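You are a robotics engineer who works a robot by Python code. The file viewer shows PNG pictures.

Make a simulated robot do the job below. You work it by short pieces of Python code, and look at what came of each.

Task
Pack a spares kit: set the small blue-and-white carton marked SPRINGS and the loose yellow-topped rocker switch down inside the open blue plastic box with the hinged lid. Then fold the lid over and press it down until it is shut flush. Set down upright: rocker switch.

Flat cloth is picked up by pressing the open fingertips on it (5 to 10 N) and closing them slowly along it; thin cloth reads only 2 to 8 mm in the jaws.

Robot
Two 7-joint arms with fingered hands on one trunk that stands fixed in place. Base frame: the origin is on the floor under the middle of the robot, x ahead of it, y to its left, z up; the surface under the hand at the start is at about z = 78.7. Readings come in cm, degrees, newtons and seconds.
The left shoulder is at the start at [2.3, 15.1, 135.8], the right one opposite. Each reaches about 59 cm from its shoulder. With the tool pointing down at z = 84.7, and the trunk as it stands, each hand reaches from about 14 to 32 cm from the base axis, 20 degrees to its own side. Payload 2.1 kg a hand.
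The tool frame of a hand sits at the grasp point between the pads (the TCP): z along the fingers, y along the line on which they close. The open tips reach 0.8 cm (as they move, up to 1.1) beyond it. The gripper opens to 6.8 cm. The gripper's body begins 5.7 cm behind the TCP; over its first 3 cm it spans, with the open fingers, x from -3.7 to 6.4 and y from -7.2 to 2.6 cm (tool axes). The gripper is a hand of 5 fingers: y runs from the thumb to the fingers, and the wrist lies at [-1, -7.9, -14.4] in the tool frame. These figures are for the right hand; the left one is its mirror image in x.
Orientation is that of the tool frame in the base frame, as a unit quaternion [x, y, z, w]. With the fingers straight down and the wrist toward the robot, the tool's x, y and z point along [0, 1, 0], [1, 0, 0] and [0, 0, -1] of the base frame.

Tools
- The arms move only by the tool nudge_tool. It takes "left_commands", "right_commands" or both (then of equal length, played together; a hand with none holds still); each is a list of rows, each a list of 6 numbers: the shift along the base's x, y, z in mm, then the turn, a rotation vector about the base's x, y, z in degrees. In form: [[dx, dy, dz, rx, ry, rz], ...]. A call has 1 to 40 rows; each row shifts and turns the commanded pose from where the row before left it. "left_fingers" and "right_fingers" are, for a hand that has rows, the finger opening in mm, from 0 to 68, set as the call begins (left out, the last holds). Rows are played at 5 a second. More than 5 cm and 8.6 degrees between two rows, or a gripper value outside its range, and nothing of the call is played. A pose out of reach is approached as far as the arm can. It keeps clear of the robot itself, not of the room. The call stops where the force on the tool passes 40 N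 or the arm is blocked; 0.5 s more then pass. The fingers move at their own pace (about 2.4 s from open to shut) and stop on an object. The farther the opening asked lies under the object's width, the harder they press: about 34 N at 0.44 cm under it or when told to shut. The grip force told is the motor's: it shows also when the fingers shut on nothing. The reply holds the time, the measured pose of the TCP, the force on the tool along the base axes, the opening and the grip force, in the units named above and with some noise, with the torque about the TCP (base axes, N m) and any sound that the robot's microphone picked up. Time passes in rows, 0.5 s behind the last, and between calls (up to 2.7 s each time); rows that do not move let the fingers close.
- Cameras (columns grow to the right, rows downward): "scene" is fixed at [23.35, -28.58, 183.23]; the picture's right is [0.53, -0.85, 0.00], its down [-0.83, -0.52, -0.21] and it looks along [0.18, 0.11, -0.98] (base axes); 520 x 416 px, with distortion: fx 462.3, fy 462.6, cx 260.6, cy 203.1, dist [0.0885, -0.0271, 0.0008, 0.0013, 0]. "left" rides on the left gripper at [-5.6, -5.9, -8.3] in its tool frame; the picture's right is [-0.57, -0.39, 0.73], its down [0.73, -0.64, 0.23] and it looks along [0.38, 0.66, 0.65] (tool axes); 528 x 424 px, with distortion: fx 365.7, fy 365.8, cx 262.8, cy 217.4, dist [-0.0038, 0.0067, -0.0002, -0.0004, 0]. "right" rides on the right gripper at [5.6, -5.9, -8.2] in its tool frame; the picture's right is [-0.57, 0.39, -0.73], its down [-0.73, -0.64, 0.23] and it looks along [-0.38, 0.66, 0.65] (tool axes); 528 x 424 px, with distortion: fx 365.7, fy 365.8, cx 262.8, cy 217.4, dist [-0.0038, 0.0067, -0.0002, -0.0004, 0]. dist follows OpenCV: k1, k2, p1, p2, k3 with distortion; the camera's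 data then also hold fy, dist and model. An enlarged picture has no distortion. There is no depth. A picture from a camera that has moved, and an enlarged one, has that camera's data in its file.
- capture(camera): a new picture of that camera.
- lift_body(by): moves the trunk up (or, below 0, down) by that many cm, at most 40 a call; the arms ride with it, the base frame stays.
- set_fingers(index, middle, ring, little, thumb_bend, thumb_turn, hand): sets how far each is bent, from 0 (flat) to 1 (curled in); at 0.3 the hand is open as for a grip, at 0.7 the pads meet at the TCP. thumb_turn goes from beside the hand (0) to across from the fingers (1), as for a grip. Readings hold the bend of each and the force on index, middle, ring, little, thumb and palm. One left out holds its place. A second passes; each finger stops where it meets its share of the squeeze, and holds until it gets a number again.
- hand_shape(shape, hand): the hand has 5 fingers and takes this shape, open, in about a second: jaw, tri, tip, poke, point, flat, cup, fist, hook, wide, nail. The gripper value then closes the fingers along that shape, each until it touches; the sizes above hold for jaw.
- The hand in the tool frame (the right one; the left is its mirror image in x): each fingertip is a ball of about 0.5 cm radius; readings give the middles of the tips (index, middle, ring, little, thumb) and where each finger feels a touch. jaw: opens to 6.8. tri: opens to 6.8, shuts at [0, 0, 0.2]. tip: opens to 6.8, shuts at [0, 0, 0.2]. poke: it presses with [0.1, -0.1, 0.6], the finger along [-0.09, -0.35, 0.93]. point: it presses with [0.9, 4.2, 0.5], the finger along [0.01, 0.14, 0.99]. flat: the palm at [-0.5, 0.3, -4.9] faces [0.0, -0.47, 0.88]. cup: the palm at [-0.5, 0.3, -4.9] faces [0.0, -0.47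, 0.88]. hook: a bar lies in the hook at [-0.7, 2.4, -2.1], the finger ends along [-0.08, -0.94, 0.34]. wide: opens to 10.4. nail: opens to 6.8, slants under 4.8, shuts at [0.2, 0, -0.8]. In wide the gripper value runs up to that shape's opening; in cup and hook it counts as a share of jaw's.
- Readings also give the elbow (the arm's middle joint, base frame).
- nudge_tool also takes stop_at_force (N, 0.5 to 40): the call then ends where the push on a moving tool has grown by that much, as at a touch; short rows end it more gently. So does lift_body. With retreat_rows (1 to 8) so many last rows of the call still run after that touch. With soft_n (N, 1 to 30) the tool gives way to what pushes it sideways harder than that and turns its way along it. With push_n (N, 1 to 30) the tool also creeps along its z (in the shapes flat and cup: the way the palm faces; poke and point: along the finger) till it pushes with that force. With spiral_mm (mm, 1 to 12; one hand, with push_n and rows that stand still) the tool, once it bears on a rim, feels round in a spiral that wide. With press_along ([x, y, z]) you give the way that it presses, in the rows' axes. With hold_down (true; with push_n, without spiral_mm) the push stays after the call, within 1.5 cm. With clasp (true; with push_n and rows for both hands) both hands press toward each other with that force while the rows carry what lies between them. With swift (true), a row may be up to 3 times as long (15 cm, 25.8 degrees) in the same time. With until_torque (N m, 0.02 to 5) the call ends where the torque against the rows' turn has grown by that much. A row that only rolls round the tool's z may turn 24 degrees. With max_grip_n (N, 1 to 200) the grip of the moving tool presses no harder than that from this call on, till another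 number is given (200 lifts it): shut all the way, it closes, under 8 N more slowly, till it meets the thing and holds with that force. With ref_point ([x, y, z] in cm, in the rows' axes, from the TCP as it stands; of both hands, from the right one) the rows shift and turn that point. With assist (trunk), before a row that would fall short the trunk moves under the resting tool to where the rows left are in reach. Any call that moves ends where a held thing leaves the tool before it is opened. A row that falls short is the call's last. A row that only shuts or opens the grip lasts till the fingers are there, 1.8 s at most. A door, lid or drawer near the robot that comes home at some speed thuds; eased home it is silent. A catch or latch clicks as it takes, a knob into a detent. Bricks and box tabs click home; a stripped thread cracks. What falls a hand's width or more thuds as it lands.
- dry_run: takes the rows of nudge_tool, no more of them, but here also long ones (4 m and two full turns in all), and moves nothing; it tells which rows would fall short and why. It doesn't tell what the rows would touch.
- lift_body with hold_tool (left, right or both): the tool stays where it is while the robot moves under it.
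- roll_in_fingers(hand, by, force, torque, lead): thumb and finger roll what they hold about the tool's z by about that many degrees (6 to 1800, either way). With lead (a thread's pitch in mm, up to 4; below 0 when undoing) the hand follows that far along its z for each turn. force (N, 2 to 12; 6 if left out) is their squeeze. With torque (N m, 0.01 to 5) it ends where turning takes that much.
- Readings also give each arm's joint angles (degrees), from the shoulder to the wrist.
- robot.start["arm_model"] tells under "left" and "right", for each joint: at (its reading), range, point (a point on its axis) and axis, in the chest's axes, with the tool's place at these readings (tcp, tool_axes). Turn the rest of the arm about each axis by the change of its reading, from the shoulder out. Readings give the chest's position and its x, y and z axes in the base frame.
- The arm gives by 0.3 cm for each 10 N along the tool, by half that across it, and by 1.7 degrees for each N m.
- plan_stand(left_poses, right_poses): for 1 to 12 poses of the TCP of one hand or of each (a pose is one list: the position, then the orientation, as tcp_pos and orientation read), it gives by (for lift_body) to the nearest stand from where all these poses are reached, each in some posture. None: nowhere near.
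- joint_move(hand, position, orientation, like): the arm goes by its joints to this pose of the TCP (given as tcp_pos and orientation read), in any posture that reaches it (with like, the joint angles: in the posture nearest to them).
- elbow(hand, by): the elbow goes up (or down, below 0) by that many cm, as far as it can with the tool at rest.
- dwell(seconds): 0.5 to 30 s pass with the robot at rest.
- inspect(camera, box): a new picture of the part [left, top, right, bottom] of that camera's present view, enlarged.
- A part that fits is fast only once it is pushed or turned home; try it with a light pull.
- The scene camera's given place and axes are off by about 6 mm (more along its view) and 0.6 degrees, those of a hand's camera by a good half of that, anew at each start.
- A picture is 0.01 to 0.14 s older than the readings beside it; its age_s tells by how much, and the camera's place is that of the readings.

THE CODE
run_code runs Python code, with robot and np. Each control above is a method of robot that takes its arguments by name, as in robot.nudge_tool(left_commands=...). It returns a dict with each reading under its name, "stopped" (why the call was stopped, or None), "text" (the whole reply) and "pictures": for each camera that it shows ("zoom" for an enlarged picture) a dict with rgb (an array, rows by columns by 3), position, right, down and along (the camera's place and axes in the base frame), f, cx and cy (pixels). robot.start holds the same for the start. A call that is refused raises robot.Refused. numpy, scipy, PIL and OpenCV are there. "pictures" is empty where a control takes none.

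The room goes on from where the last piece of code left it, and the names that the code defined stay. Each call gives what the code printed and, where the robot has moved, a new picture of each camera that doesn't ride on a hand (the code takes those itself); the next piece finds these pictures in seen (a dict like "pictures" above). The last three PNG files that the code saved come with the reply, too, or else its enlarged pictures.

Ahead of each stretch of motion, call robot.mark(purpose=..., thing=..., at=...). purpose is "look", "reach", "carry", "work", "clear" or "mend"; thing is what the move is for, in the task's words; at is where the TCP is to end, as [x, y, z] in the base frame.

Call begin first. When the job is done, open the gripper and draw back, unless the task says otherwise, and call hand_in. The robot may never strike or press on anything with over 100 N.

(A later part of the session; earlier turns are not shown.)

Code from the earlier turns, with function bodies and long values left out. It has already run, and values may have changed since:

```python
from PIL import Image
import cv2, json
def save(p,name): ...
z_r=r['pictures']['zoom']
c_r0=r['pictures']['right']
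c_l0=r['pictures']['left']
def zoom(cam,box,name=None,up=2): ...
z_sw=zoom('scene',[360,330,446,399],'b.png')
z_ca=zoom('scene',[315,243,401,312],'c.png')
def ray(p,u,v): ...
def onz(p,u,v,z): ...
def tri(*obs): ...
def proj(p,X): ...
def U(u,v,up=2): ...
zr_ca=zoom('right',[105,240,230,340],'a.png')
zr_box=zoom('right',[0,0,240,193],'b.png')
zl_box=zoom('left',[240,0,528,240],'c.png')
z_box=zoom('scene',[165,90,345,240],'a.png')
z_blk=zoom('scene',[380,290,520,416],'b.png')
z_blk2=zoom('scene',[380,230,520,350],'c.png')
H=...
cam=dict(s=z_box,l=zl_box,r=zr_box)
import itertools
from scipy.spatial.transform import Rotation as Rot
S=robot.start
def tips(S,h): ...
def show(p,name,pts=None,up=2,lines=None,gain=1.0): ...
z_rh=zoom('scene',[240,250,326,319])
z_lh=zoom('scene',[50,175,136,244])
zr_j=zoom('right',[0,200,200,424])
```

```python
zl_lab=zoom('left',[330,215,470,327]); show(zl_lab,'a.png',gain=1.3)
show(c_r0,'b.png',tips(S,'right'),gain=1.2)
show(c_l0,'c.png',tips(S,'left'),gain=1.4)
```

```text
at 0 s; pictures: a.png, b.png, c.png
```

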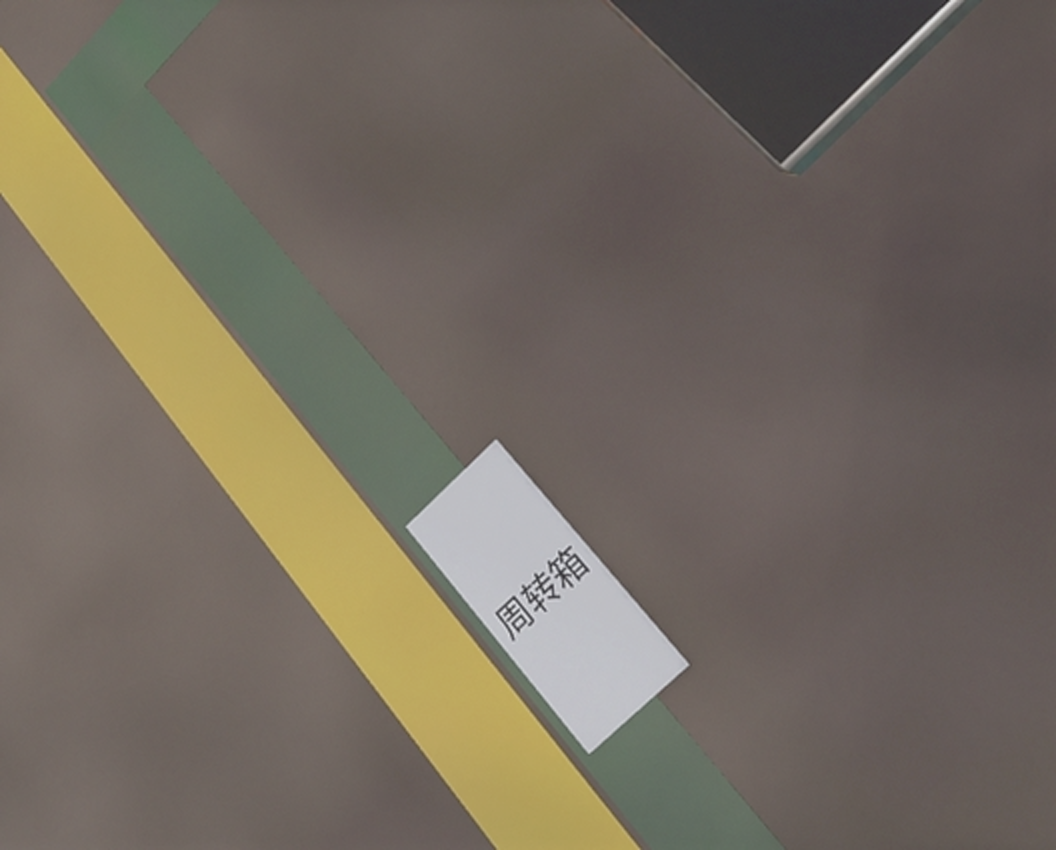

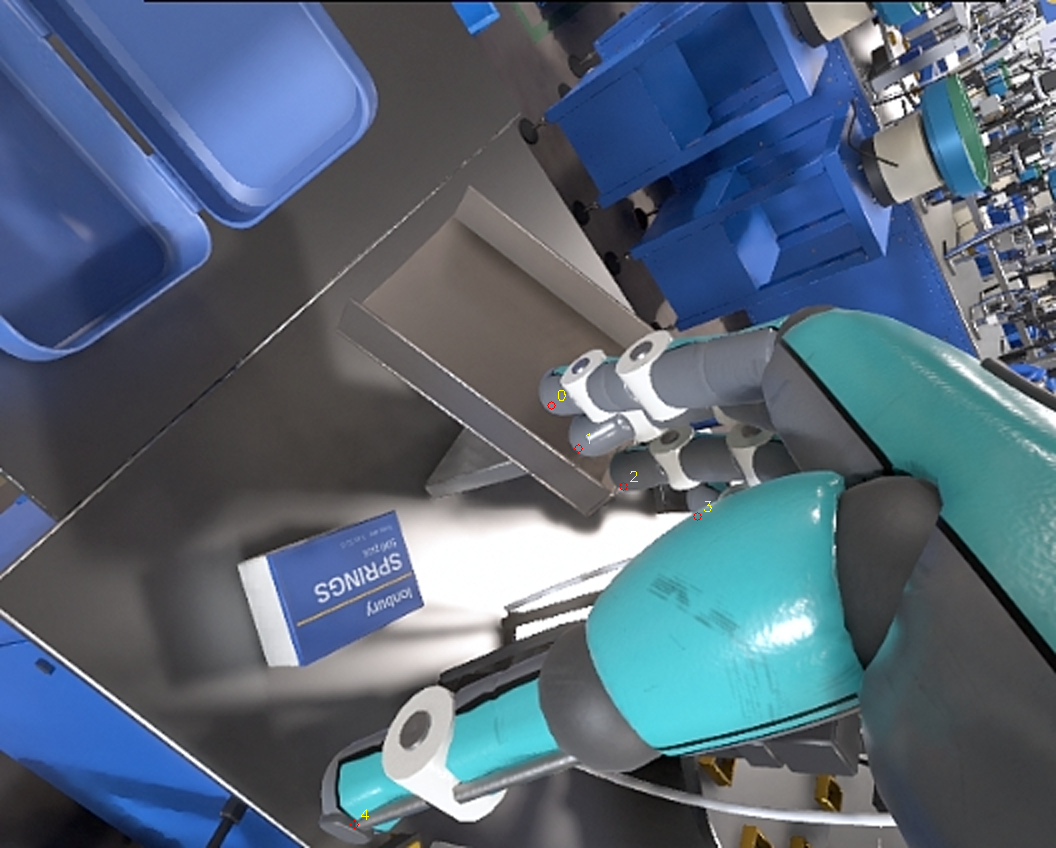

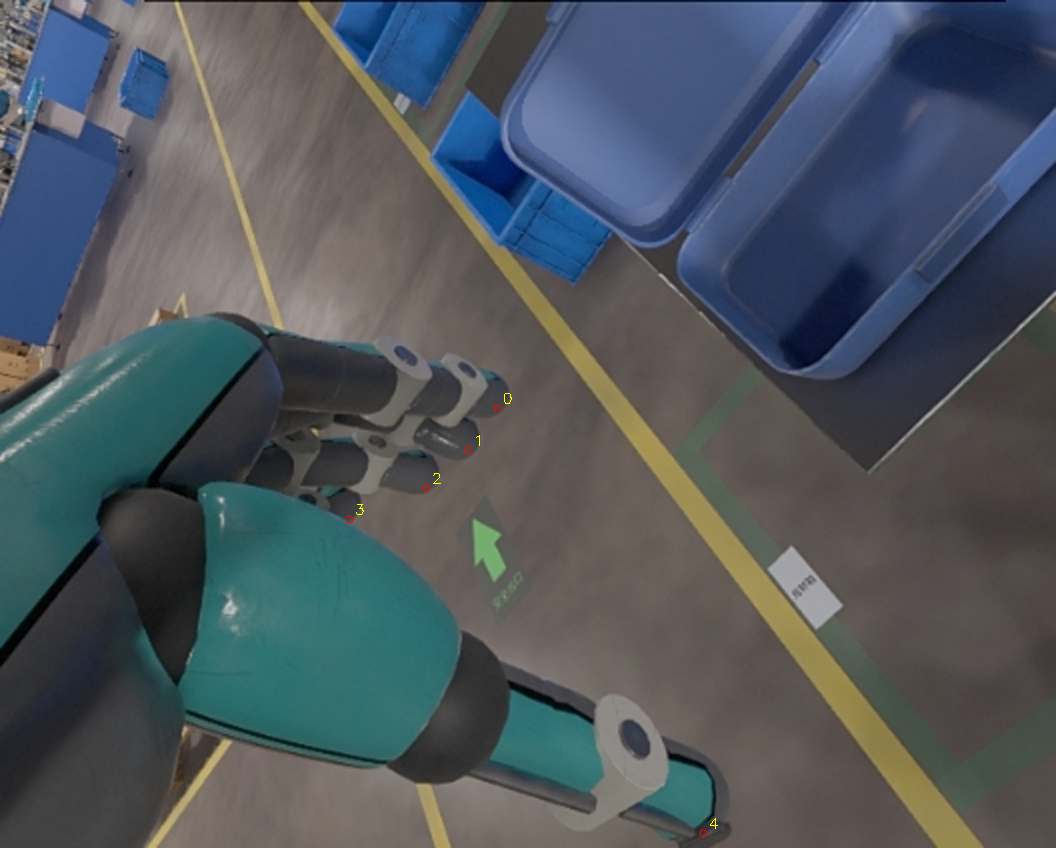

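```python
from scipy.optimize import least_squares
for p in (z_box,z_ca,z_sw,z_blk,z_blk2,z_rh,z_lh,z_r): p['cam']='s'
for p in (zl_box,zl_lab,c_l0): p['cam']='l'
for p in (zr_box,zr_ca,zr_j,c_r0): p['cam']='r'
OBS={}
def add(n,p,u,v,up=2): OBS.setdefault(n,[]).append((p,*U(u,v,up)))
for n,d in H.items():
    for k,uv in d.items(): add(n,cam[k],*uv)
for n,a,b in [('cNL',(209,378),(245,322)),('cFL',(697,109),(780,132)),('cFR',(904,461),(905,531)),('cNR',(414,738),(400,789)),('cln',(357,601),(369,613)),('clf',(819,344),(852,396)),('cbNL',(178,394),(117,360)),('cbNR',(366,734),(248,789))]:
    add(n,z_ca,*a); add(n,zr_ca,*b)
for n,a,b in [('lab1',(141,227),(406,526)),('lab2',(208,266),(496,439)),('lab3',(111,408),(690,664)),('lab4',(45,366),(589,754))]:
    add(n,z_box,*a); add(n,zl_lab,*b)
add('joint',z_rh,508,266); add('joint',zr_j,138,229)
add('rcorner',z_rh,368,517); add('rcorner',zr_j,-12,371)
OBS['tabcorner']=[]; add('tabcorner',z_box,86,642); add('tabcorner',zl_lab,783,167)
ZF={'lab1':(0,.2),'lab2':(0,.2),'lab3':(0,.2),'lab4':(0,.2)}
SAMEZ=[['cNL','cFL','cFR','cNR','cln','clf'],['h1_out','h1_in','h2_in','h2_out'],['latchL','latchR'],['cbNL','cbNR','rcorner'],['joint','tabcorner']]
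KNOWN=[(z_rh,U(588,345),tips(S,'right')[0],0.15),(z_rh,U(838,500),tips(S,'right')[3],0.15),(z_lh,U(838,372),tips(S,'left')[0],0.15)]
CAL={k:np.zeros(6) for k in 'slr'}
def corr(p,c=None):
    c=CAL[p['cam']] if c is None else c
    R=np.stack([p['right'],p['down'],p['along']],1)
    q=dict(p); q['position']=p['position']+R@c[:3]
    R2=R@Rot.from_rotvec(np.radians(c[3:])).as_matrix()
    q['right'],q['down'],q['along']=R2.T
    return q
def BA(verbose=True):
    names=[n for n in OBS if len(OBS[n])>1]
    X0=np.array([tri(*[(corr(p),u,v) for p,u,v in OBS[n]])[0] for n in names])
    loc={}
    def lray(p,u,v):
        k=(id(p),u,v)
        if k not in loc:
            R=np.stack([p['right'],p['down'],p['along']],1); loc[k]=(R,np.linalg.solve(R,ray(p,u,v)[1]))
        return loc[k]
    def res(x):
        C={k:x[6*i:6*i+6] for i,k in enumerate('slr')}; P=dict(zip(names,x[18:].reshape(-1,3)))
        RC={k:Rot.from_rotvec(np.radians(C[k][3:])).as_matrix() for k in C}
        r=[C['s']/[.4,.4,.8,.4,.4,.4],C['l']/[.22,.22,.4,.22,.22,.22],C['r']/[.22,.22,.4,.22,.22,.22]]
        def e(p,u,v,X):
            R,l=lray(p,u,v); o=p['position']+R@C[p['cam']][:3]; d=R@RC[p['cam']]@l; w=X-o
            return w-d*(d@w)/(d@d),np.linalg.norm(w)
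        for n in names:
            for p,u,v in OBS[n]:
                ee,L=e(p,u,v,P[n]); r.append(ee/(0.03+0.0006*L))
        for n,(z,s) in ZF.items(): r.append([(P[n][2]-z)/s])
        for g in SAMEZ:
            zs=np.array([P[n][2] for n in g]); r.append((zs-zs.mean())/0.05)
        for p,uv,X,s in KNOWN: r.append(e(p,*uv,X)[0]/s)
        return np.concatenate(r)
    sol=least_squares(res,np.concatenate([CAL[k] for k in 'slr']+[X0.ravel()]),loss='soft_l1',f_scale=2)
    for i,k in enumerate('slr'): CAL[k]=sol.x[6*i:6*i+6]
    P=dict(zip(names,sol.x[18:].reshape(-1,3)))
    if verbose:
        print('cost',sol.cost,CAL)
        sd=np.sqrt(np.diag(np.linalg.inv(sol.jac.T@sol.jac)))[18:].reshape(-1,3)
        for n,s in zip(names,sd): print(n,P[n],s,tri(*[(corr(p),u,v) for p,u,v in OBS[n]])[1])
    return P
P=BA()
ZF['rcorner']=(78.7,0.2)
P=BA()
```

```text
cost 9.27031607672324 {'s': array([-0.02,  0.21, -0.4 ,  0.12,  0.33, -0.02]), 'l': array([ 0.2 ,  0.  , -0.33, -0.04,  0.09,  0.09]), 'r': array([-0.  ,  0.15, -0.52, -0.03, -0.1 , -0.03])}
h1_out [49.72 -5.03 84.84] [0.21 0.17 0.32] [0.05, 0.05]
h1_in [49.76 -9.04 84.84] [0.2  0.16 0.32] [0.04, 0.03, 0.07]
h2_in [ 49.81 -16.69  84.85] [0.2  0.14 0.32] [0.07, 0.05, 0.03]
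h2_out [ 49.77 -20.71  84.83] [0.2  0.14 0.32] [0.01, 0.01]
tabcorner [32.15 -1.31 80.19] [0.18 0.19 0.43] [0.01, 0.01]
latchL [ 35.9  -10.52  84.76] [0.17 0.15 0.36] [0.01, 0.01]
latchR [ 35.93 -15.36  84.73] [0.17 0.14 0.36] [0.05, 0.05]
lidtabL [53.87 -9.45 98.5 ] [0.22 0.15 0.3 ] [0.05, 0.05]
tray [ 49.32 -29.99  91.35] [0.23 0.14 0.36] [0.01, 0.01]
traylow [ 49.22 -31.22  88.39] [0.24 0.15 0.39] [0.08, 0.08]
cNL [ 36.76 -38.42  85.05] [0.18 0.16 0.39] [0.01, 0.01]
cFL [ 45.43 -43.4   85.06] [0.22 0.19 0.39] [0.01, 0.01]
cFR [ 41.98 -49.44  85.06] [0.21 0.22 0.39] [0.0, 0.0]
cNR [ 33.38 -44.53  85.06] [0.17 0.19 0.39] [0.0, 0.0]
cln [ 34.89 -42.55  85.06] [0.18 0.18 0.39] [0.01, 0.01]
clf [ 42.99 -47.21  85.07] [0.21 0.21 0.39] [0.01, 0.01]
cbNL [ 36.86 -38.59  80.72] [0.2  0.18 0.48] [0.02, 0.02]
cbNR [ 33.45 -44.47  80.72] [0.19 0.21 0.48] [0.0, 0.0]
lab1 [67.89 34.43  0.02] [0.42 0.41 0.2 ] [0.0, 0.0]
lab2 [67.94 28.45  0.  ] [0.42 0.4  0.2 ] [0.01, 0.01]
lab3 [54.87 28.37  0.  ] [0.39 0.39 0.2 ] [0.01, 0.01]
lab4 [54.9  34.41 -0.02] [0.4 0.4 0.2] [0.02, 0.02]
joint [ 32.07 -29.41  80.2 ] [0.17 0.14 0.43] [0.02, 0.02]
rcorner [ 26.84 -29.56  80.71] [0.16 0.14 0.48] [0.01, 0.01]
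cost 16.271866761273422 {'s': array([ 0.03,  0.1 , -0.63,  0.07,  0.32, -0.13]), 'l': array([ 0.44,  0.31, -0.09,  0.  ,  0.05,  0.06]), 'r': array([-0.17,  0.23, -0.27, -0.11, -0.32,  0.09])}
h1_out [49.94 -4.84 84.16] [0.2  0.17 0.31] [0.05, 0.05]
h1_in [49.98 -8.88 84.16] [0.2  0.16 0.31] [0.04, 0.02, 0.06]
h2_in [ 50.02 -16.6   84.17] [0.2  0.15 0.31] [0.08, 0.06, 0.04]
h2_out [ 49.97 -20.64  84.15] [0.2  0.15 0.31] [0.0, 0.0]
tabcorner [32.24 -1.08 79.37] [0.18 0.19 0.42] [0.0, 0.0]
latchL [ 36.01 -10.39  84.04] [0.17 0.15 0.35] [0.02, 0.02]
latchR [ 36.04 -15.27  84.01] [0.17 0.15 0.35] [0.05, 0.05]
lidtabL [54.14 -9.29 97.94] [0.22 0.15 0.3 ] [0.04, 0.04]
tray [ 49.64 -30.03  90.53] [0.22 0.15 0.32] [0.02, 0.02]
traylow [ 49.55 -31.27  87.5 ] [0.23 0.16 0.34] [0.08, 0.08]
cNL [ 37.   -38.6   83.93] [0.18 0.16 0.3 ] [0.02, 0.02]
cFL [ 45.79 -43.64  83.94] [0.21 0.18 0.3 ] [0.0, 0.0]
cFR [ 42.28 -49.78  83.94] [0.2  0.21 0.3 ] [0.02, 0.02]
cNR [ 33.55 -44.81  83.94] [0.17 0.18 0.3 ] [0.01, 0.01]
cln [ 35.1  -42.8   83.94] [0.17 0.17 0.3 ] [0.01, 0.01]
clf [ 43.3  -47.52  83.95] [0.2 0.2 0.3] [0.01, 0.01]
cbNL [ 37.23 -38.86  79.07] [0.19 0.17 0.27] [0.01, 0.01]
cbNR [ 33.73 -44.88  79.07] [0.19 0.19 0.27] [0.01, 0.01]
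lab1 [67.75 34.46  0.01] [0.42 0.41 0.2 ] [0.01, 0.01]
lab2 [67.81 28.48 -0.01] [0.42 0.4  0.2 ] [0.0, 0.0]
lab3 [54.75 28.39  0.  ] [0.39 0.39 0.2 ] [0.01, 0.01]
lab4 [54.78 34.41 -0.02] [0.4 0.4 0.2] [0.03, 0.03]
joint [ 32.14 -29.4   79.36] [0.18 0.15 0.42] [0.02, 0.02]
rcorner [ 26.98 -29.61  79.05] [0.16 0.15 0.27] [0.05, 0.05]
at 0 s; pictures: none, as the robot has not moved
```

```python
ZF['rcorner']=(78.7,1.5)
P=BA(False)
c=corr(z_sw)
for z in (82,83,84):
    q=np.array([onz(c,*U(*uv),z) for uv in [(390,368),(551,299),(610,433),(451,503)]])
    print(z,q[:,:2].tolist(),q.mean(0),np.linalg.norm(q[1]-q[0]),np.linalg.norm(q[2]-q[1]),np.degrees(np.arctan2(*(q[1]-q[0])[1::-1])))
print('pins',[onz(c,*U(*uv),80.5) for uv in [(374,359),(488,306)]])
print('edge',[onz(c,*U(*uv),80.5) for uv in [(0,247),(920,828)]])
for z in (81,85,90,95,100): print('blk',z,[onz(c,*U(*uv),z)[:2] for uv in [(718,353),(637,497)]],[onz(corr(z_blk),*U(*uv),z)[:2] for uv in [(583,550),(530,650),(707,620)]])
c=corr(z_box)
print('rim',[onz(c,*U(*uv),84.7)[:2] for uv in [(300,325),(185,495),(200,588),(540,795),(630,778),(745,595)]])
print('floor',[onz(c,*U(*uv),80.5)[:2] for uv in [(310,390),(400,365),(680,530),(710,600),(605,765)]])
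def Q(yaw,tilt=0,roll=0):
    R0=Rot.from_matrix(np.array([[0,1,0],[1,0,0],[0,0,-1.]]).T)
    # tilt>0: fingers point forward (away from wrist)
    return (Rot.from_euler('z',yaw,degrees=True)*Rot.from_euler('y',-tilt,degrees=True)*Rot.from_euler('x',roll,degrees=True)*R0)
def ps(*poses,hand='right'):
    try:
        r=robot.plan_stand(**{hand+'_poses':[list(map(float,p))+list(map(float,R.as_quat())) for p,R in poses]})
        return r['text']
    except robot.Refused as e: return 'REF '+str(e)
print(ps(([39.4,-44,82.5],Q(60))))
print(ps(([39.4,-44,82.5],Q(-120))))
print(ps(([39.4,-44,82.5],Q(-30))))
print(ps(([42.7,-9,82.5],Q(0))))
print(ps(([42.7,-9,82.5],Q(90))))
print(ps(([42.7,-9,82.5],Q(-90))))
```

```text
82 [[28.670783250020317, -57.84827321447121], [31.120566233207597, -59.64919883923902], [29.726823371361128, -61.53545082861946], [27.296168421550544, -59.774667066364785]] [ 29.2 -59.7  82. ] 3.040521299162248 2.3453071722888787 -36.32097502682405
83 [[28.615974293857157, -57.561566809913145], [31.04164656572521, -59.34476776349817], [29.66162089108505, -61.21245530145437], [27.254888394901474, -59.469001135036834]] [ 29.14 -59.4   83.  ] 3.0105965540696507 2.322224709648685 -36.32097502682408
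84 [[28.561165337693996, -57.274860405355085], [30.96272689824282, -59.04033668775732], [29.596418410808973, -60.88945977428931], [27.213608368252405, -59.16333520370888]] [ 29.08 -59.09  84.  ] 2.980671808977049 2.2991422470085143 -36.32097502682399
pins [array([ 28.74, -57.97,  80.5 ]), array([ 30.56, -59.23,  80.5 ])]
edge [array([ 26.93, -51.56,  80.5 ]), array([ 26.96, -69.53,  80.5 ])]
blk 81 [array([ 31.94, -62.82]), array([ 29.11, -62.74])] [array([ 33.9 , -70.87]), array([ 30.39, -70.8 ]), array([ 34.09, -75.09])]
blk 85 [array([ 31.6 , -61.49]), array([ 28.88, -61.42])] [array([ 33.48, -69.23]), array([ 30.1 , -69.16]), array([ 33.66, -73.28])]
blk 90 [array([ 31.16, -59.83]), array([ 28.59, -59.76])] [array([ 32.95, -67.17]), array([ 29.75, -67.11]), array([ 33.13, -71.02])]
blk 95 [array([ 30.73, -58.17]), array([ 28.29, -58.1 ])] [array([ 32.43, -65.12]), array([ 29.39, -65.06]), array([ 32.59, -68.76])]
blk 100 [array([ 30.3 , -56.51]), array([ 28.  , -56.44])] [array([ 31.9 , -63.06]), array([ 29.04, -63.01]), array([ 32.06, -66.5 ])]
rim [array([47.13, -2.44]), array([38.78, -2.46]), array([35.94, -5.06]), array([ 36.07, -20.76]), array([ 38.48, -23.36]), array([ 47.08, -23.38])]
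floor [array([45.98, -3.24]), array([48.9 , -5.83]), array([ 49.03, -19.46]), array([ 47.16, -22.04]), array([ 39.05, -21.99])]
by: None
by: None
by: -40.0
by: -30.0
by: -40.0
by: -40.0
at 0 s; pictures: scene
```

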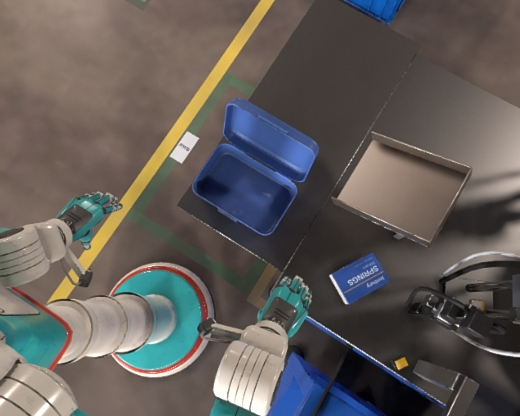

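```python
import time
AM=S['arm_model']
def fk(q,h='right',full=False):
    m=AM[h]; R=np.eye(3); t=np.zeros(3); pts=[]; axs=[]
    for i in range(7):
        a=np.array(m['axis'][i]); a=a/np.linalg.norm(a); p=np.array(m['point'][i])
        pts.append(R@p+t); axs.append(R@a)
        th=np.radians(q[i]-m['at'][i]); K=np.array([[0,-a[2],a[1]],[a[2],0,-a[0]],[-a[1],a[0],0]])
        Ri=np.eye(3)+np.sin(th)*K+(1-np.cos(th))*K@K
        t=t+R@(p-Ri@p); R=R@Ri
    X=R@np.array(m['tcp'])+t; Rt=R@np.array(m['tool_axes']).T
    return (X,Rt,np.array(pts),np.array(axs)) if full else (X,Rt)
X,Rt,pts,axs=fk([0,0,0,2,0,0,0],full=True); print(X,Rt,pts,axs,sep='\n')
t0=time.time()
for yaw,rolls in ((60,(15,30,45)),(-120,(-15,-30,-45))):
    for ro in rolls:
        for s in (1,-1):
            R=Q(yaw,0,s*ro); z=R.apply([0,0,1])
            if z[0]>0: print(yaw,s*ro,z,ps(([39.4,-44,83],R)))
print(time.time()-t0)
Rc=Rot.from_quat(S['right_orientation'])
row=list((np.array([39.4,-44,83])-S['right_tcp_pos'])*10)+list((Q(-120,0,30)*Rc.inv()).as_rotvec(degrees=True))
r=robot.dry_run(right_commands=[[float(v) for v in row]]); print(r)
```

```text
[  0.83 -13.94 -58.36]
[[ 0.    0.82 -0.57]
 [ 1.   -0.   -0.  ]
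 [-0.   -0.57 -0.82]]
[[  1.78  -8.9    0.04]
 [  1.78 -14.82   0.05]
 [  1.79 -14.83  -6.51]
 [  4.36 -14.86 -21.79]
 [  2.06 -14.88 -28.32]
 [  2.57 -14.9  -42.02]
 [  2.76 -14.91 -47.52]]
[[ 0.   -1.    0.  ]
 [-1.   -0.   -0.  ]
 [ 0.   -0.   -1.  ]
 [-0.   -1.    0.  ]
 [ 0.04 -0.   -1.  ]
 [-0.   -1.    0.  ]
 [ 0.04 -0.   -1.  ]]
60 -15 [ 0.22 -0.13 -0.97] by: None
60 -30 [ 0.43 -0.25 -0.87] by: None
60 -45 [ 0.61 -0.35 -0.71] by: -40.0
-120 15 [ 0.22 -0.13 -0.97] by: -40.0
-120 30 [ 0.43 -0.25 -0.87] by: -40.0
-120 45 [ 0.61 -0.35 -0.71] by: -40.0
1.0709362030029297
{'stopped': None, 'text': 'right hand would fall short: row 1 (row 1: the arm is stretched; short by 12.4 cm and 38.0 degrees; the last pose is in reach with the trunk moved by -30.0 cm; with assist the robot looks for a place from which the rows are in reach)\nright fingertips at the last pose, as now bent (base frame): [[37.7, -47.4, 83.1], [36.9, -47.0, 82.4], [36.0, -46.5, 82.1], [34.8, -45.5, 82.7], [41.3, -40.5, 82.9]]', 'right hand would fall short': 'row 1 (row 1: the arm is stretched; short by 12.4 cm and 38.0 degrees; the last pose is in reach with the trunk moved by -30.0 cm; with assist the robot looks for a place from which the rows are in reach)', 'right fingertips at the last pose, as now bent (base frame)': [[37.7, -47.4, 83.1], [36.9, -47.0, 82.4], [36.0, -46.5, 82.1], [34.8, -45.5, 82.7], [41.3, -40.5, 82.9]], 'pictures': {}}
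at 0 s; pictures: scene
```

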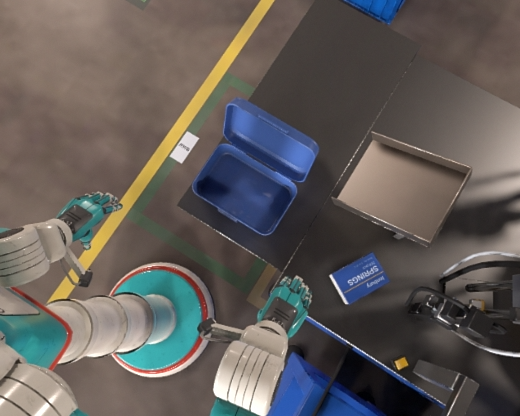

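```python
m=AM['right']; Rt0=np.array(m['tool_axes']).T
WT=Rt0.T@(np.array(m['point'][5])-np.array(m['tcp'])); A7=Rt0.T@np.array(m['axis'][6]); print(WT,A7)
def byof(W,R):
    t=ps((W-R.apply(WT),R)); 
    try: return float(t.split(':')[1])
    except: return None
t0=time.time()
for z in (135,125,115,105,95,85,75):
    out=[]
    for x in range(36,66,2):
        out.append((x,byof(np.array([x,-15.1,z]),Q(0,30))))
        if out[-1][1] is None: break
    print(z,out)
print(time.time()-t0)
```

```text
[ -0.99  -7.92 -14.39] [0.  0.6 0.8]
135 [(36, 0.0), (38, 0.0), (40, 0.0), (42, 0.0), (44, None)]
125 [(36, -10.0), (38, -10.0), (40, -10.0), (42, -10.0), (44, None)]
115 [(36, -20.0), (38, -20.0), (40, -20.0), (42, -20.0), (44, None)]
105 [(36, -30.0), (38, -30.0), (40, -30.0), (42, -30.0), (44, -30.0), (46, None)]
95 [(36, -30.0), (38, -40.0), (40, -40.0), (42, -50.0), (44, -50.0), (46, -50.0), (48, None)]
85 [(36, -40.0), (38, -40.0), (40, -50.0), (42, -50.0), (44, -50.0), (46, -50.0), (48, None)]
75 [(36, -50.0), (38, -50.0), (40, -50.0), (42, -50.0), (44, -50.0), (46, -50.0), (48, None)]
7.650568723678589
at 0 s; pictures: scene
```

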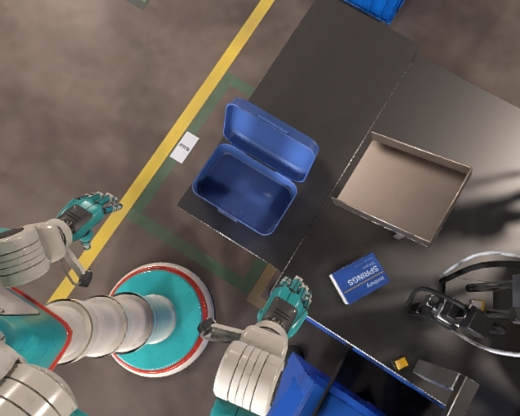

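```python
for ro in (20,25,30,35,40,45): print('sw -126',ro,ps(([29.2,-59.5,82.5],Q(-126,0,ro))))
for ti,ro in ((0,0),(10,0),(10,-10),(20,-10),(0,-20),(0,-30)): print('sw -36',ti,ro,ps(([29.2,-59.5,82.5],Q(-36,ti,ro))))
for y in (-16.5,-9.3): print('box carton',y,ps(([42.8,y,83],Q(-90,0,25)),([42.8,y,90],Q(-90,0,25)),([39.4,-44,83],Q(-120,0,25))))
for y in (-17.8,-7.8):
    for yaw in (-90,-70,-50): print('box sw',y,yaw,ps(([44,y,82.5],Q(yaw,0,35)),([44,y,89],Q(yaw,0,35)),([29.2,-59.5,82.5],Q(-126,0,35))))
from scipy.spatial.transform import Slerp
from scipy.interpolate import CubicSpline
cur={'pos':np.array(S['right_tcp_pos']),'R':Rot.from_quat(S['right_orientation'])}
def rows_from(poses,p0=None,R0=None):
    p=cur['pos'] if p0 is None else p0; R=cur['R'] if R0 is None else R0; rows=[]
    for q,Rq in poses:
        rows.append([float(v) for v in np.r_[(np.array(q)-p)*10,(Rq*R.inv()).as_rotvec(degrees=True)]]); p=np.array(q,float); R=Rq
    return rows
def ease(n,a=0.25):
    t=(np.arange(n)+.5)/n; v=np.minimum(1,np.minimum(t,1-t)/a); return np.cumsum(v)/v.sum()
def line(p1,R1,n,a=0.25):
    sl=Slerp([0,1],Rot.concatenate([cur['R'],R1]))
    return [(cur['pos']+(np.array(p1)-cur['pos'])*s,sl(min(s,1))) for s in ease(n,a)]
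path=line([39.0,-43.7,117.8],Q(-120,0,25),19,0.2)
rows=rows_from(path); print(np.linalg.norm(np.array(rows)[:,3:],axis=1).max())
print(robot.dry_run(right_commands=rows)['text'])
p=zoom('scene',[240,290,400,416]); show(p,'a.png',gain=1.5)
```

```text
sw -126 20 by: None
sw -126 25 by: None
sw -126 30 by: -40.0
sw -126 35 by: -40.0
sw -126 40 by: -40.0
sw -126 45 by: -50.0
sw -36 0 0 by: None
sw -36 10 0 by: None
sw -36 10 -10 by: None
sw -36 20 -10 by: -40.0
sw -36 0 -20 by: None
sw -36 0 -30 by: None
box carton -16.5 by: -40.0
box carton -9.3 by: -40.0
box sw -17.8 -90 by: -40.0
box sw -17.8 -70 by: -40.0
box sw -17.8 -50 by: -40.0
box sw -7.8 -90 by: -40.0
box sw -7.8 -70 by: -40.0
box sw -7.8 -50 by: -40.0
7.999422880655258
every row is in reach
right fingertips at the last pose, as now bent (base frame): [[37.3, -47.1, 117.9], [36.4, -46.7, 117.3], [35.5, -46.1, 117.1], [34.4, -45.2, 117.8], [40.8, -40.2, 117.8]]
at 0 s; pictures: scene, a.png
```

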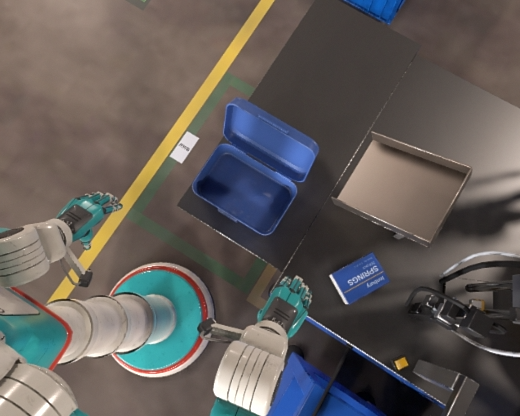

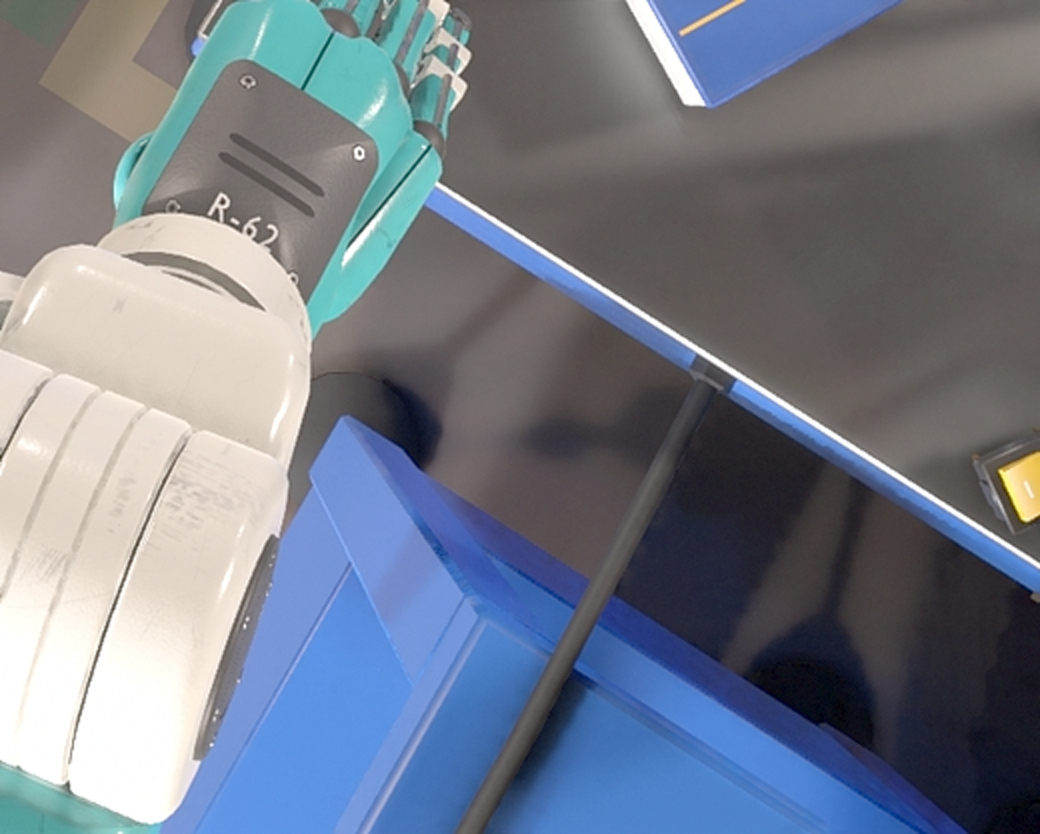

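```python
LAST={}
def upd(r,show_=True):
    LAST.update(r)
    if show_:
        keys=['stopped','clock','right_tcp_pos','right_orientation','right_wrist_force','right_torque','right_opening','right_finger_force','right_finger forces','right_fingertips','right_joint angles','right_elbow','left_tcp_pos','chest position','chest axes']
        for k in keys: print(k,r.get(k))
        for k in r:
            if k not in S and k not in keys: print('*',k,r[k])
    return r
def sync():
    cur['pos']=np.array(LAST['right_tcp_pos']); cur['R']=Rot.from_quat(LAST['right_orientation'])
def go(path,**kw):
    r=robot.nudge_tool(right_commands=rows_from(path),**kw); upd(r)
    if r['stopped'] or any(k in kw for k in ('push_n','soft_n')): sync()
    else: cur['pos']=np.array(path[-1][0],float); cur['R']=path[-1][1]
    return r
def cap(c='right'):
    p=robot.capture(camera=c)['pictures'][c]; p['cam']=c[0]; return p
def zm(c,box):
    p=zoom(c,box); p['cam']=c[0]; return p
robot.mark(purpose='reach',thing='carton marked SPRINGS',at=[39.4,-44.0,83.0])
upd(robot.hand_shape(shape='wide',hand='right'),False)
r=go(path)
c_r1=cap(); show(c_r1,'a.png',gain=1.3)
```

```text
stopped None
clock 5.2
right_tcp_pos [39.0, -43.69, 117.71]
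right_orientation [0.944, -0.252, 0.206, 0.059]
right_wrist_force [-0.3, -0.1, -0.1]
right_torque [-0.03, -0.02, -0.04]
right_opening 10.28
right_finger_force 0.0
right_finger forces [0.0, 0.0, 0.0, 0.0, 0.0, 0.0]
right_fingertips [[0.41, 5.64, -1.0], [-0.66, 5.7, -0.95], [-1.77, 5.72, -1.17], [-2.96, 5.02, -2.51], [-0.03, -5.46, -1.01]]
right_joint angles [50.8, 38.6, -14.1, 59.0, -6.6, -96.4, 109.5]
right_elbow [17.25, -28.09, 126.72]
left_tcp_pos [20.77, -1.48, 111.35]
chest position [0.71, -0.21, 135.84]
chest axes [[0.9998, 0.0001, -0.0174], [0.0, 1.0, 0.0018], [0.0174, -0.0018, 0.9998]]
* right joints allow a turn about the tool's z of [20.0, -110.0]
at 5 s; pictures: scene, a.png
```

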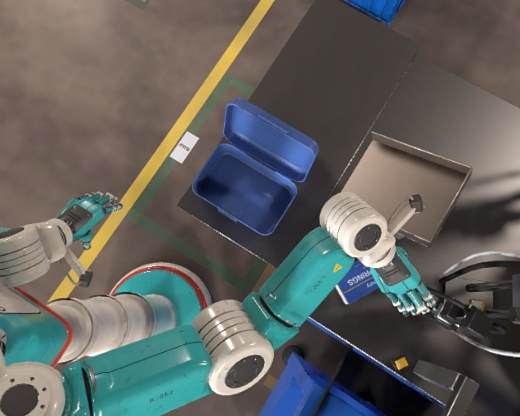

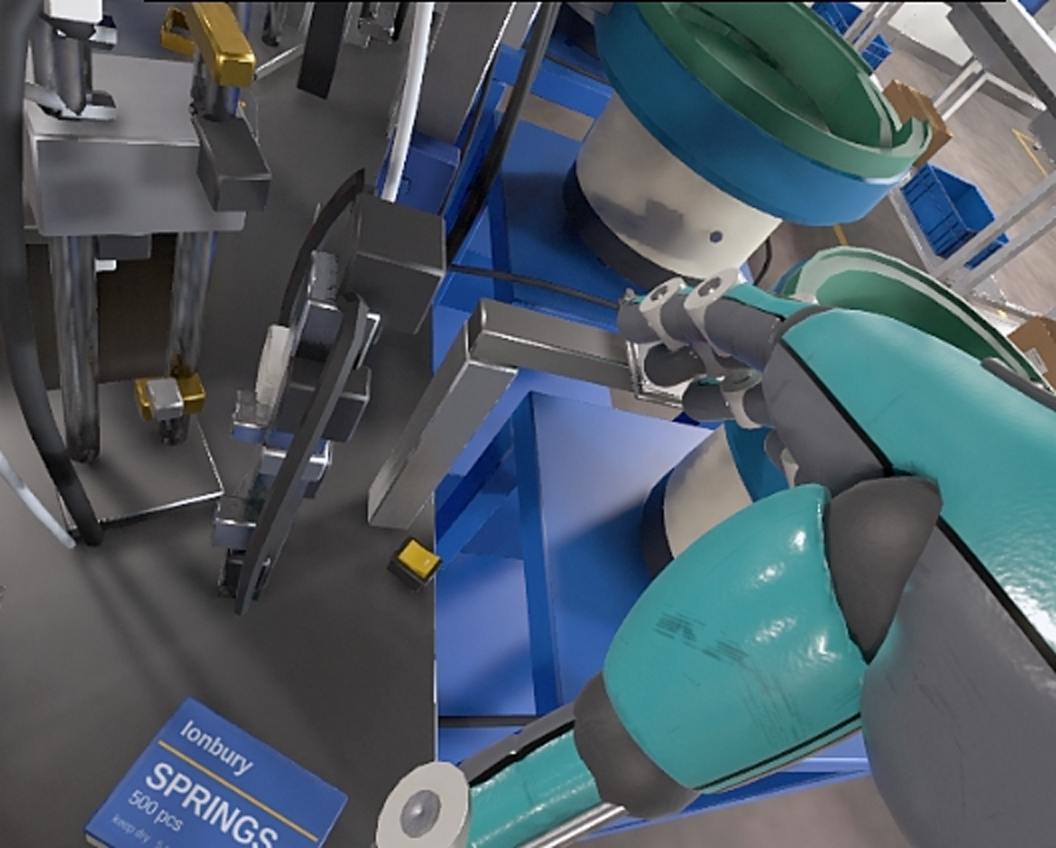

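```python
zr1_sw=zm('right',[165,240,253,311]); show(zr1_sw,'a.png',gain=1.5)
zr1_ca=zm('right',[30,300,185,424]); show(zr1_ca,'b.png',gain=1.3)
zr1_post=zm('right',[100,130,340,323]); show(zr1_post,'c.png',gain=1.4)
```

```text
at 5 s; pictures: a.png, b.png, c.png
```

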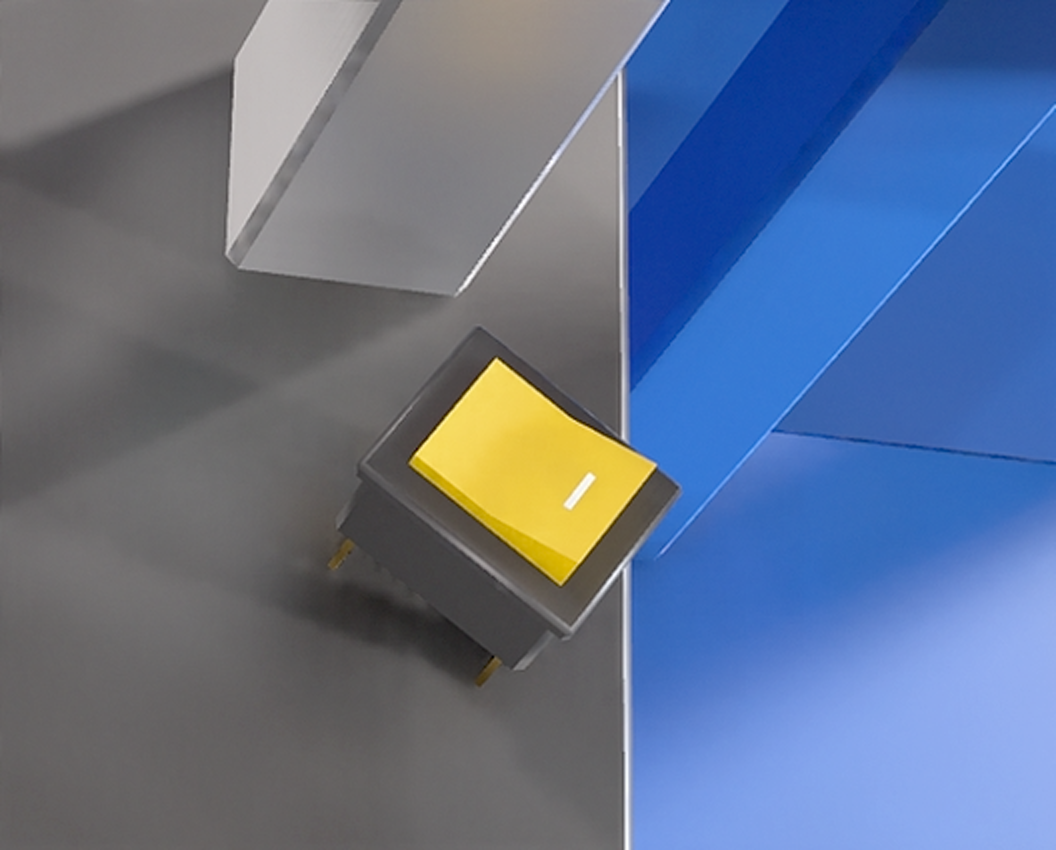

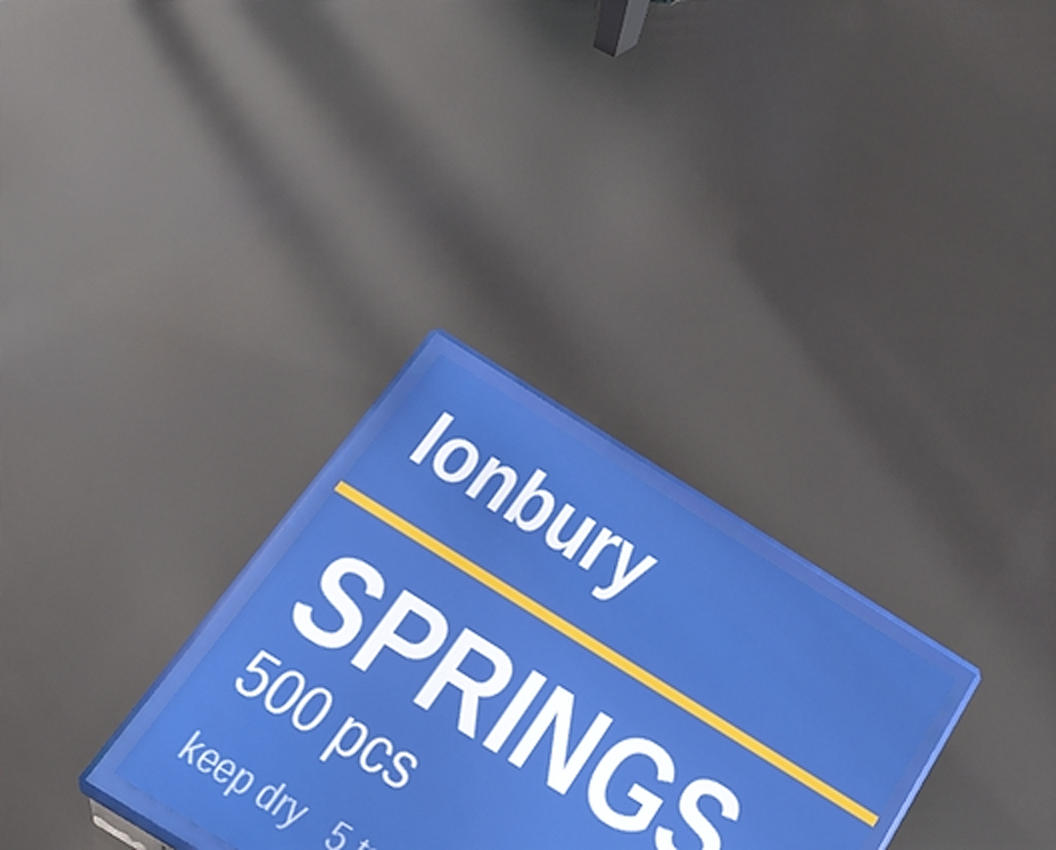

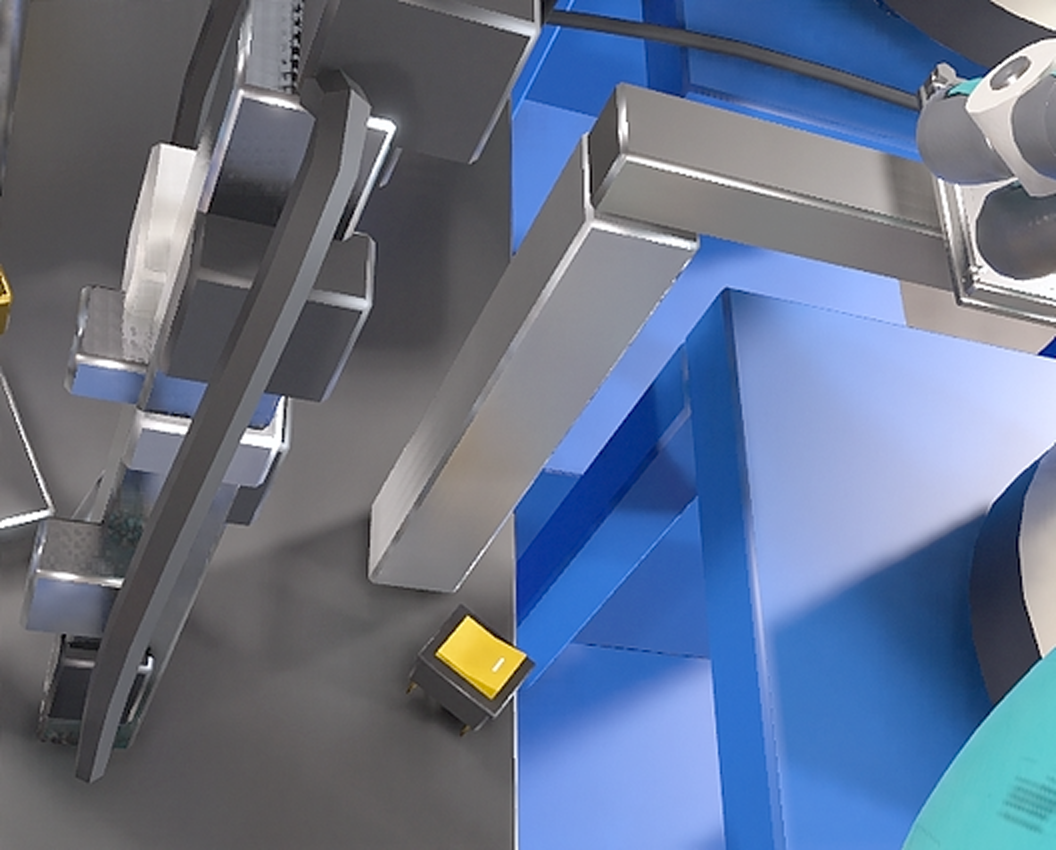

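```python
for n,uv in [('cFR',(437,330)),('cNR',(980,670)),('cFL',(82,778)),('clf',(337,486)),('cln',(877,822))]: add(n,zr1_ca,*uv)
for n,a,b in [('sNL',(390,368),(568,634)),('sFL',(551,299),(359,468)),('sFR',(610,433),(479,326)),('sNR',(451,503),(681,488)),('sI',(478,422),(579,491)),
              ('yFL',(542,331),(414,456)),('yFR',(586,425),(497,358)),('pinN',(373,360),(479,685)),('pinF',(487,306),(332,568)),('postF',(718,353),(233,265)),('postN',(637,497),(457,295))]:
    add(n,z_sw,*a); add(n,zr1_sw,*b)
for n,a,b in [('posttopF',(583,550),(590,216)),('posttopN',(531,649),(696,244)),('beam1',(626,568),(624,155)),('beam2',(707,620),(621,85))]:
    add(n,z_blk,*a); add(n,zr1_post,*b)
SAMEZ[3]+=['pinN','pinF','postF','postN']; SAMEZ.append(['sNL','sFL','sFR','sNR'])
P=BA()
```

```text
cost 14.201660661690022 {'s': array([ 0.11,  0.07, -0.68,  0.01,  0.27,  0.04]), 'l': array([ 0.22,  0.05, -0.35, -0.05,  0.12,  0.12]), 'r': array([ 0.05,  0.39, -0.5 ,  0.06, -0.19,  0.1 ])}
h1_out [49.78 -5.02 84.66] [0.17 0.15 0.31] [0.05, 0.05]
h1_in [49.81 -9.04 84.67] [0.16 0.13 0.31] [0.04, 0.03, 0.07]
h2_in [ 49.86 -16.73  84.68] [0.15 0.11 0.31] [0.07, 0.04, 0.03]
h2_out [ 49.81 -20.76  84.66] [0.15 0.1  0.31] [0.01, 0.01]
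tabcorner [32.13 -1.27 80.03] [0.15 0.17 0.42] [0.02, 0.02]
latchL [ 35.89 -10.52  84.61] [0.13 0.13 0.35] [0.01, 0.01]
latchR [ 35.92 -15.38  84.59] [0.12 0.12 0.35] [0.05, 0.05]
lidtabL [53.98 -9.46 98.36] [0.2  0.13 0.29] [0.05, 0.05]
tray [ 49.38 -30.11  91.14] [0.18 0.08 0.35] [0.02, 0.02]
traylow [ 49.28 -31.33  88.18] [0.18 0.08 0.38] [0.07, 0.07]
cNL [ 36.76 -38.56  84.79] [0.09 0.07 0.36] [0.01, 0.01]
cFL [ 45.48 -43.6   84.79] [0.11 0.08 0.36] [0.03, 0.03, 0.05]
cFR [ 42.   -49.63  84.79] [0.09 0.1  0.36] [0.01, 0.0, 0.01]
cNR [ 33.36 -44.71  84.79] [0.06 0.07 0.36] [0.01, 0.01, 0.01]
cln [ 34.84 -42.69  84.81] [0.07 0.07 0.36] [0.01, 0.01, 0.01]
clf [ 43.   -47.38  84.8 ] [0.1  0.09 0.36] [0.02, 0.01, 0.02]
cbNL [ 36.84 -38.72  80.47] [0.09 0.08 0.4 ] [0.01, 0.01]
cbNR [ 33.41 -44.62  80.47] [0.08 0.1  0.4 ] [0.01, 0.01]
lab1 [67.73 34.42  0.01] [0.35 0.32 0.2 ] [0.0, 0.0]
lab2 [67.78 28.43 -0.  ] [0.34 0.31 0.2 ] [0.0, 0.0]
lab3 [54.71 28.36  0.01] [0.32 0.3  0.2 ] [0.01, 0.01]
lab4 [54.74 34.4  -0.01] [0.33 0.31 0.2 ] [0.02, 0.02]
joint [ 32.01 -29.48  80.04] [0.11 0.08 0.42] [0.02, 0.02]
rcorner [ 26.78 -29.64  80.46] [0.07 0.08 0.4 ] [0.0, 0.0]
sNL [ 28.5  -57.63  83.22] [0.08 0.14 0.39] [0.01, 0.01]
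sFL [ 30.94 -59.38  83.22] [0.08 0.15 0.39] [0.02, 0.02]
sFR [ 29.56 -61.29  83.22] [0.08 0.16 0.39] [0.0, 0.0]
sNR [ 27.13 -59.54  83.22] [0.08 0.15 0.39] [0.0, 0.0]
sI [ 28.51 -59.18  83.65] [0.09 0.17 0.45] [0.01, 0.01]
yFL [ 30.38 -59.47  83.46] [0.09 0.18 0.46] [0.0, 0.0]
yFR [ 29.43 -60.79  83.49] [0.09 0.19 0.45] [0.01, 0.01]
pinN [ 28.65 -58.08  80.46] [0.07 0.14 0.4 ] [0.02, 0.02]
pinF [ 30.46 -59.35  80.47] [0.07 0.15 0.4 ] [0.01, 0.01]
postF [ 31.81 -63.11  80.47] [0.08 0.17 0.4 ] [0.05, 0.05]
postN [ 29.   -63.07  80.47] [0.08 0.16 0.4 ] [0.01, 0.01]
posttopF [ 31.84 -63.11 100.43] [0.09 0.18 0.3 ] [0.04, 0.04]
posttopN [ 29.02 -63.12 100.29] [0.1  0.17 0.3 ] [0.03, 0.03]
beam1 [ 31.8  -63.35 102.47] [0.09 0.17 0.28] [0.02, 0.02]
beam2 [ 31.75 -65.59 102.43] [0.1  0.18 0.28] [0.01, 0.01]
at 5 s; pictures: none, as the robot has not moved
```

```python
r=upd(robot.lift_body(by=-29)); print(r['text'])
c_r2=cap()
cart=np.array([P[n] for n in ('cNL','cFL','cFR','cNR','cNL')])
show(corr(c_r2),'a.png',pts=[P[n] for n in ('cln','clf','sI','pinN','pinF','postF')],lines=[cart],gain=1.3)
```

```text
stopped None
clock 9.2
right_tcp_pos [38.96, -43.7, 88.86]
right_orientation [0.944, -0.252, 0.206, 0.059]
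right_wrist_force [-0.4, -0.1, 0.0]
right_torque [-0.01, -0.05, 0.0]
right_opening 10.28
right_finger_force 0.1
right_finger forces [0.1, 0.1, 0.1, 0.0, 0.0, 0.1]
right_fingertips [[0.41, 5.64, -1.0], [-0.66, 5.7, -0.95], [-1.77, 5.72, -1.17], [-2.96, 5.02, -2.51], [-0.03, -5.46, -1.01]]
right_joint angles [48.5, 28.9, 9.6, 70.3, -25.8, -97.8, 95.3]
right_elbow [18.85, -26.07, 94.48]
left_tcp_pos [20.81, -1.44, 82.43]
chest position [2.81, -0.12, 106.93]
chest axes [[0.9942, 0.0002, -0.1074], [0.0, 1.0, 0.0016], [0.1074, -0.0016, 0.9942]]
clock: 9.2
left_tcp_pos: [20.81, -1.44, 82.43]
left_orientation: [0.707, 0.707, 0.0, -0.002]
left_wrist_force: [0.4, 1.1, 0.1]
left_torque: [-0.01, 0.02, 0.01]
left_opening: 6.77
left_finger_force: 0.3
left_shape: jaw
left_bend: [0.3, 0.3, 0.3, 0.3, 0.3, 0.97]
left_finger forces: [0.0, 0.1, 0.0, 0.0, 0.1, 0.0]
left_fingertips: [[-0.43, 3.81, 0.16], [0.69, 3.88, 0.27], [1.85, 3.91, 0.01], [2.8, 3.66, -1.3], [0.05, -3.94, 0.1]]
left_joint angles: [10.1, 5.8, -65.5, 137.6, -30.3, -114.3, 48.8]
left_elbow: [7.07, 15.12, 84.92]
right_tcp_pos: [38.96, -43.7, 88.86]
right_orientation: [0.944, -0.252, 0.206, 0.059]
right_wrist_force: [-0.4, -0.1, 0.0]
right_torque: [-0.01, -0.05, 0.0]
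right_opening: 10.28
right_finger_force: 0.1
right_shape: wide
right_bend: [0.11, 0.14, 0.1, 0.0, 0.0, 1.0]
right_finger forces: [0.1, 0.1, 0.1, 0.0, 0.0, 0.1]
right_fingertips: [[0.41, 5.64, -1.0], [-0.66, 5.7, -0.95], [-1.77, 5.72, -1.17], [-2.96, 5.02, -2.51], [-0.03, -5.46, -1.01]]
right_joint angles: [48.5, 28.9, 9.6, 70.3, -25.8, -97.8, 95.3]
right_elbow: [18.85, -26.07, 94.48]
trunk travel left (down, up): [-30.7, 59.6]
chest position: [2.81, -0.12, 106.93]
chest axes: [[0.9942, 0.0002, -0.1074], [0.0, 1.0, 0.0016], [0.1074, -0.0016, 0.9942]]
at 9 s; pictures: scene, a.png
```

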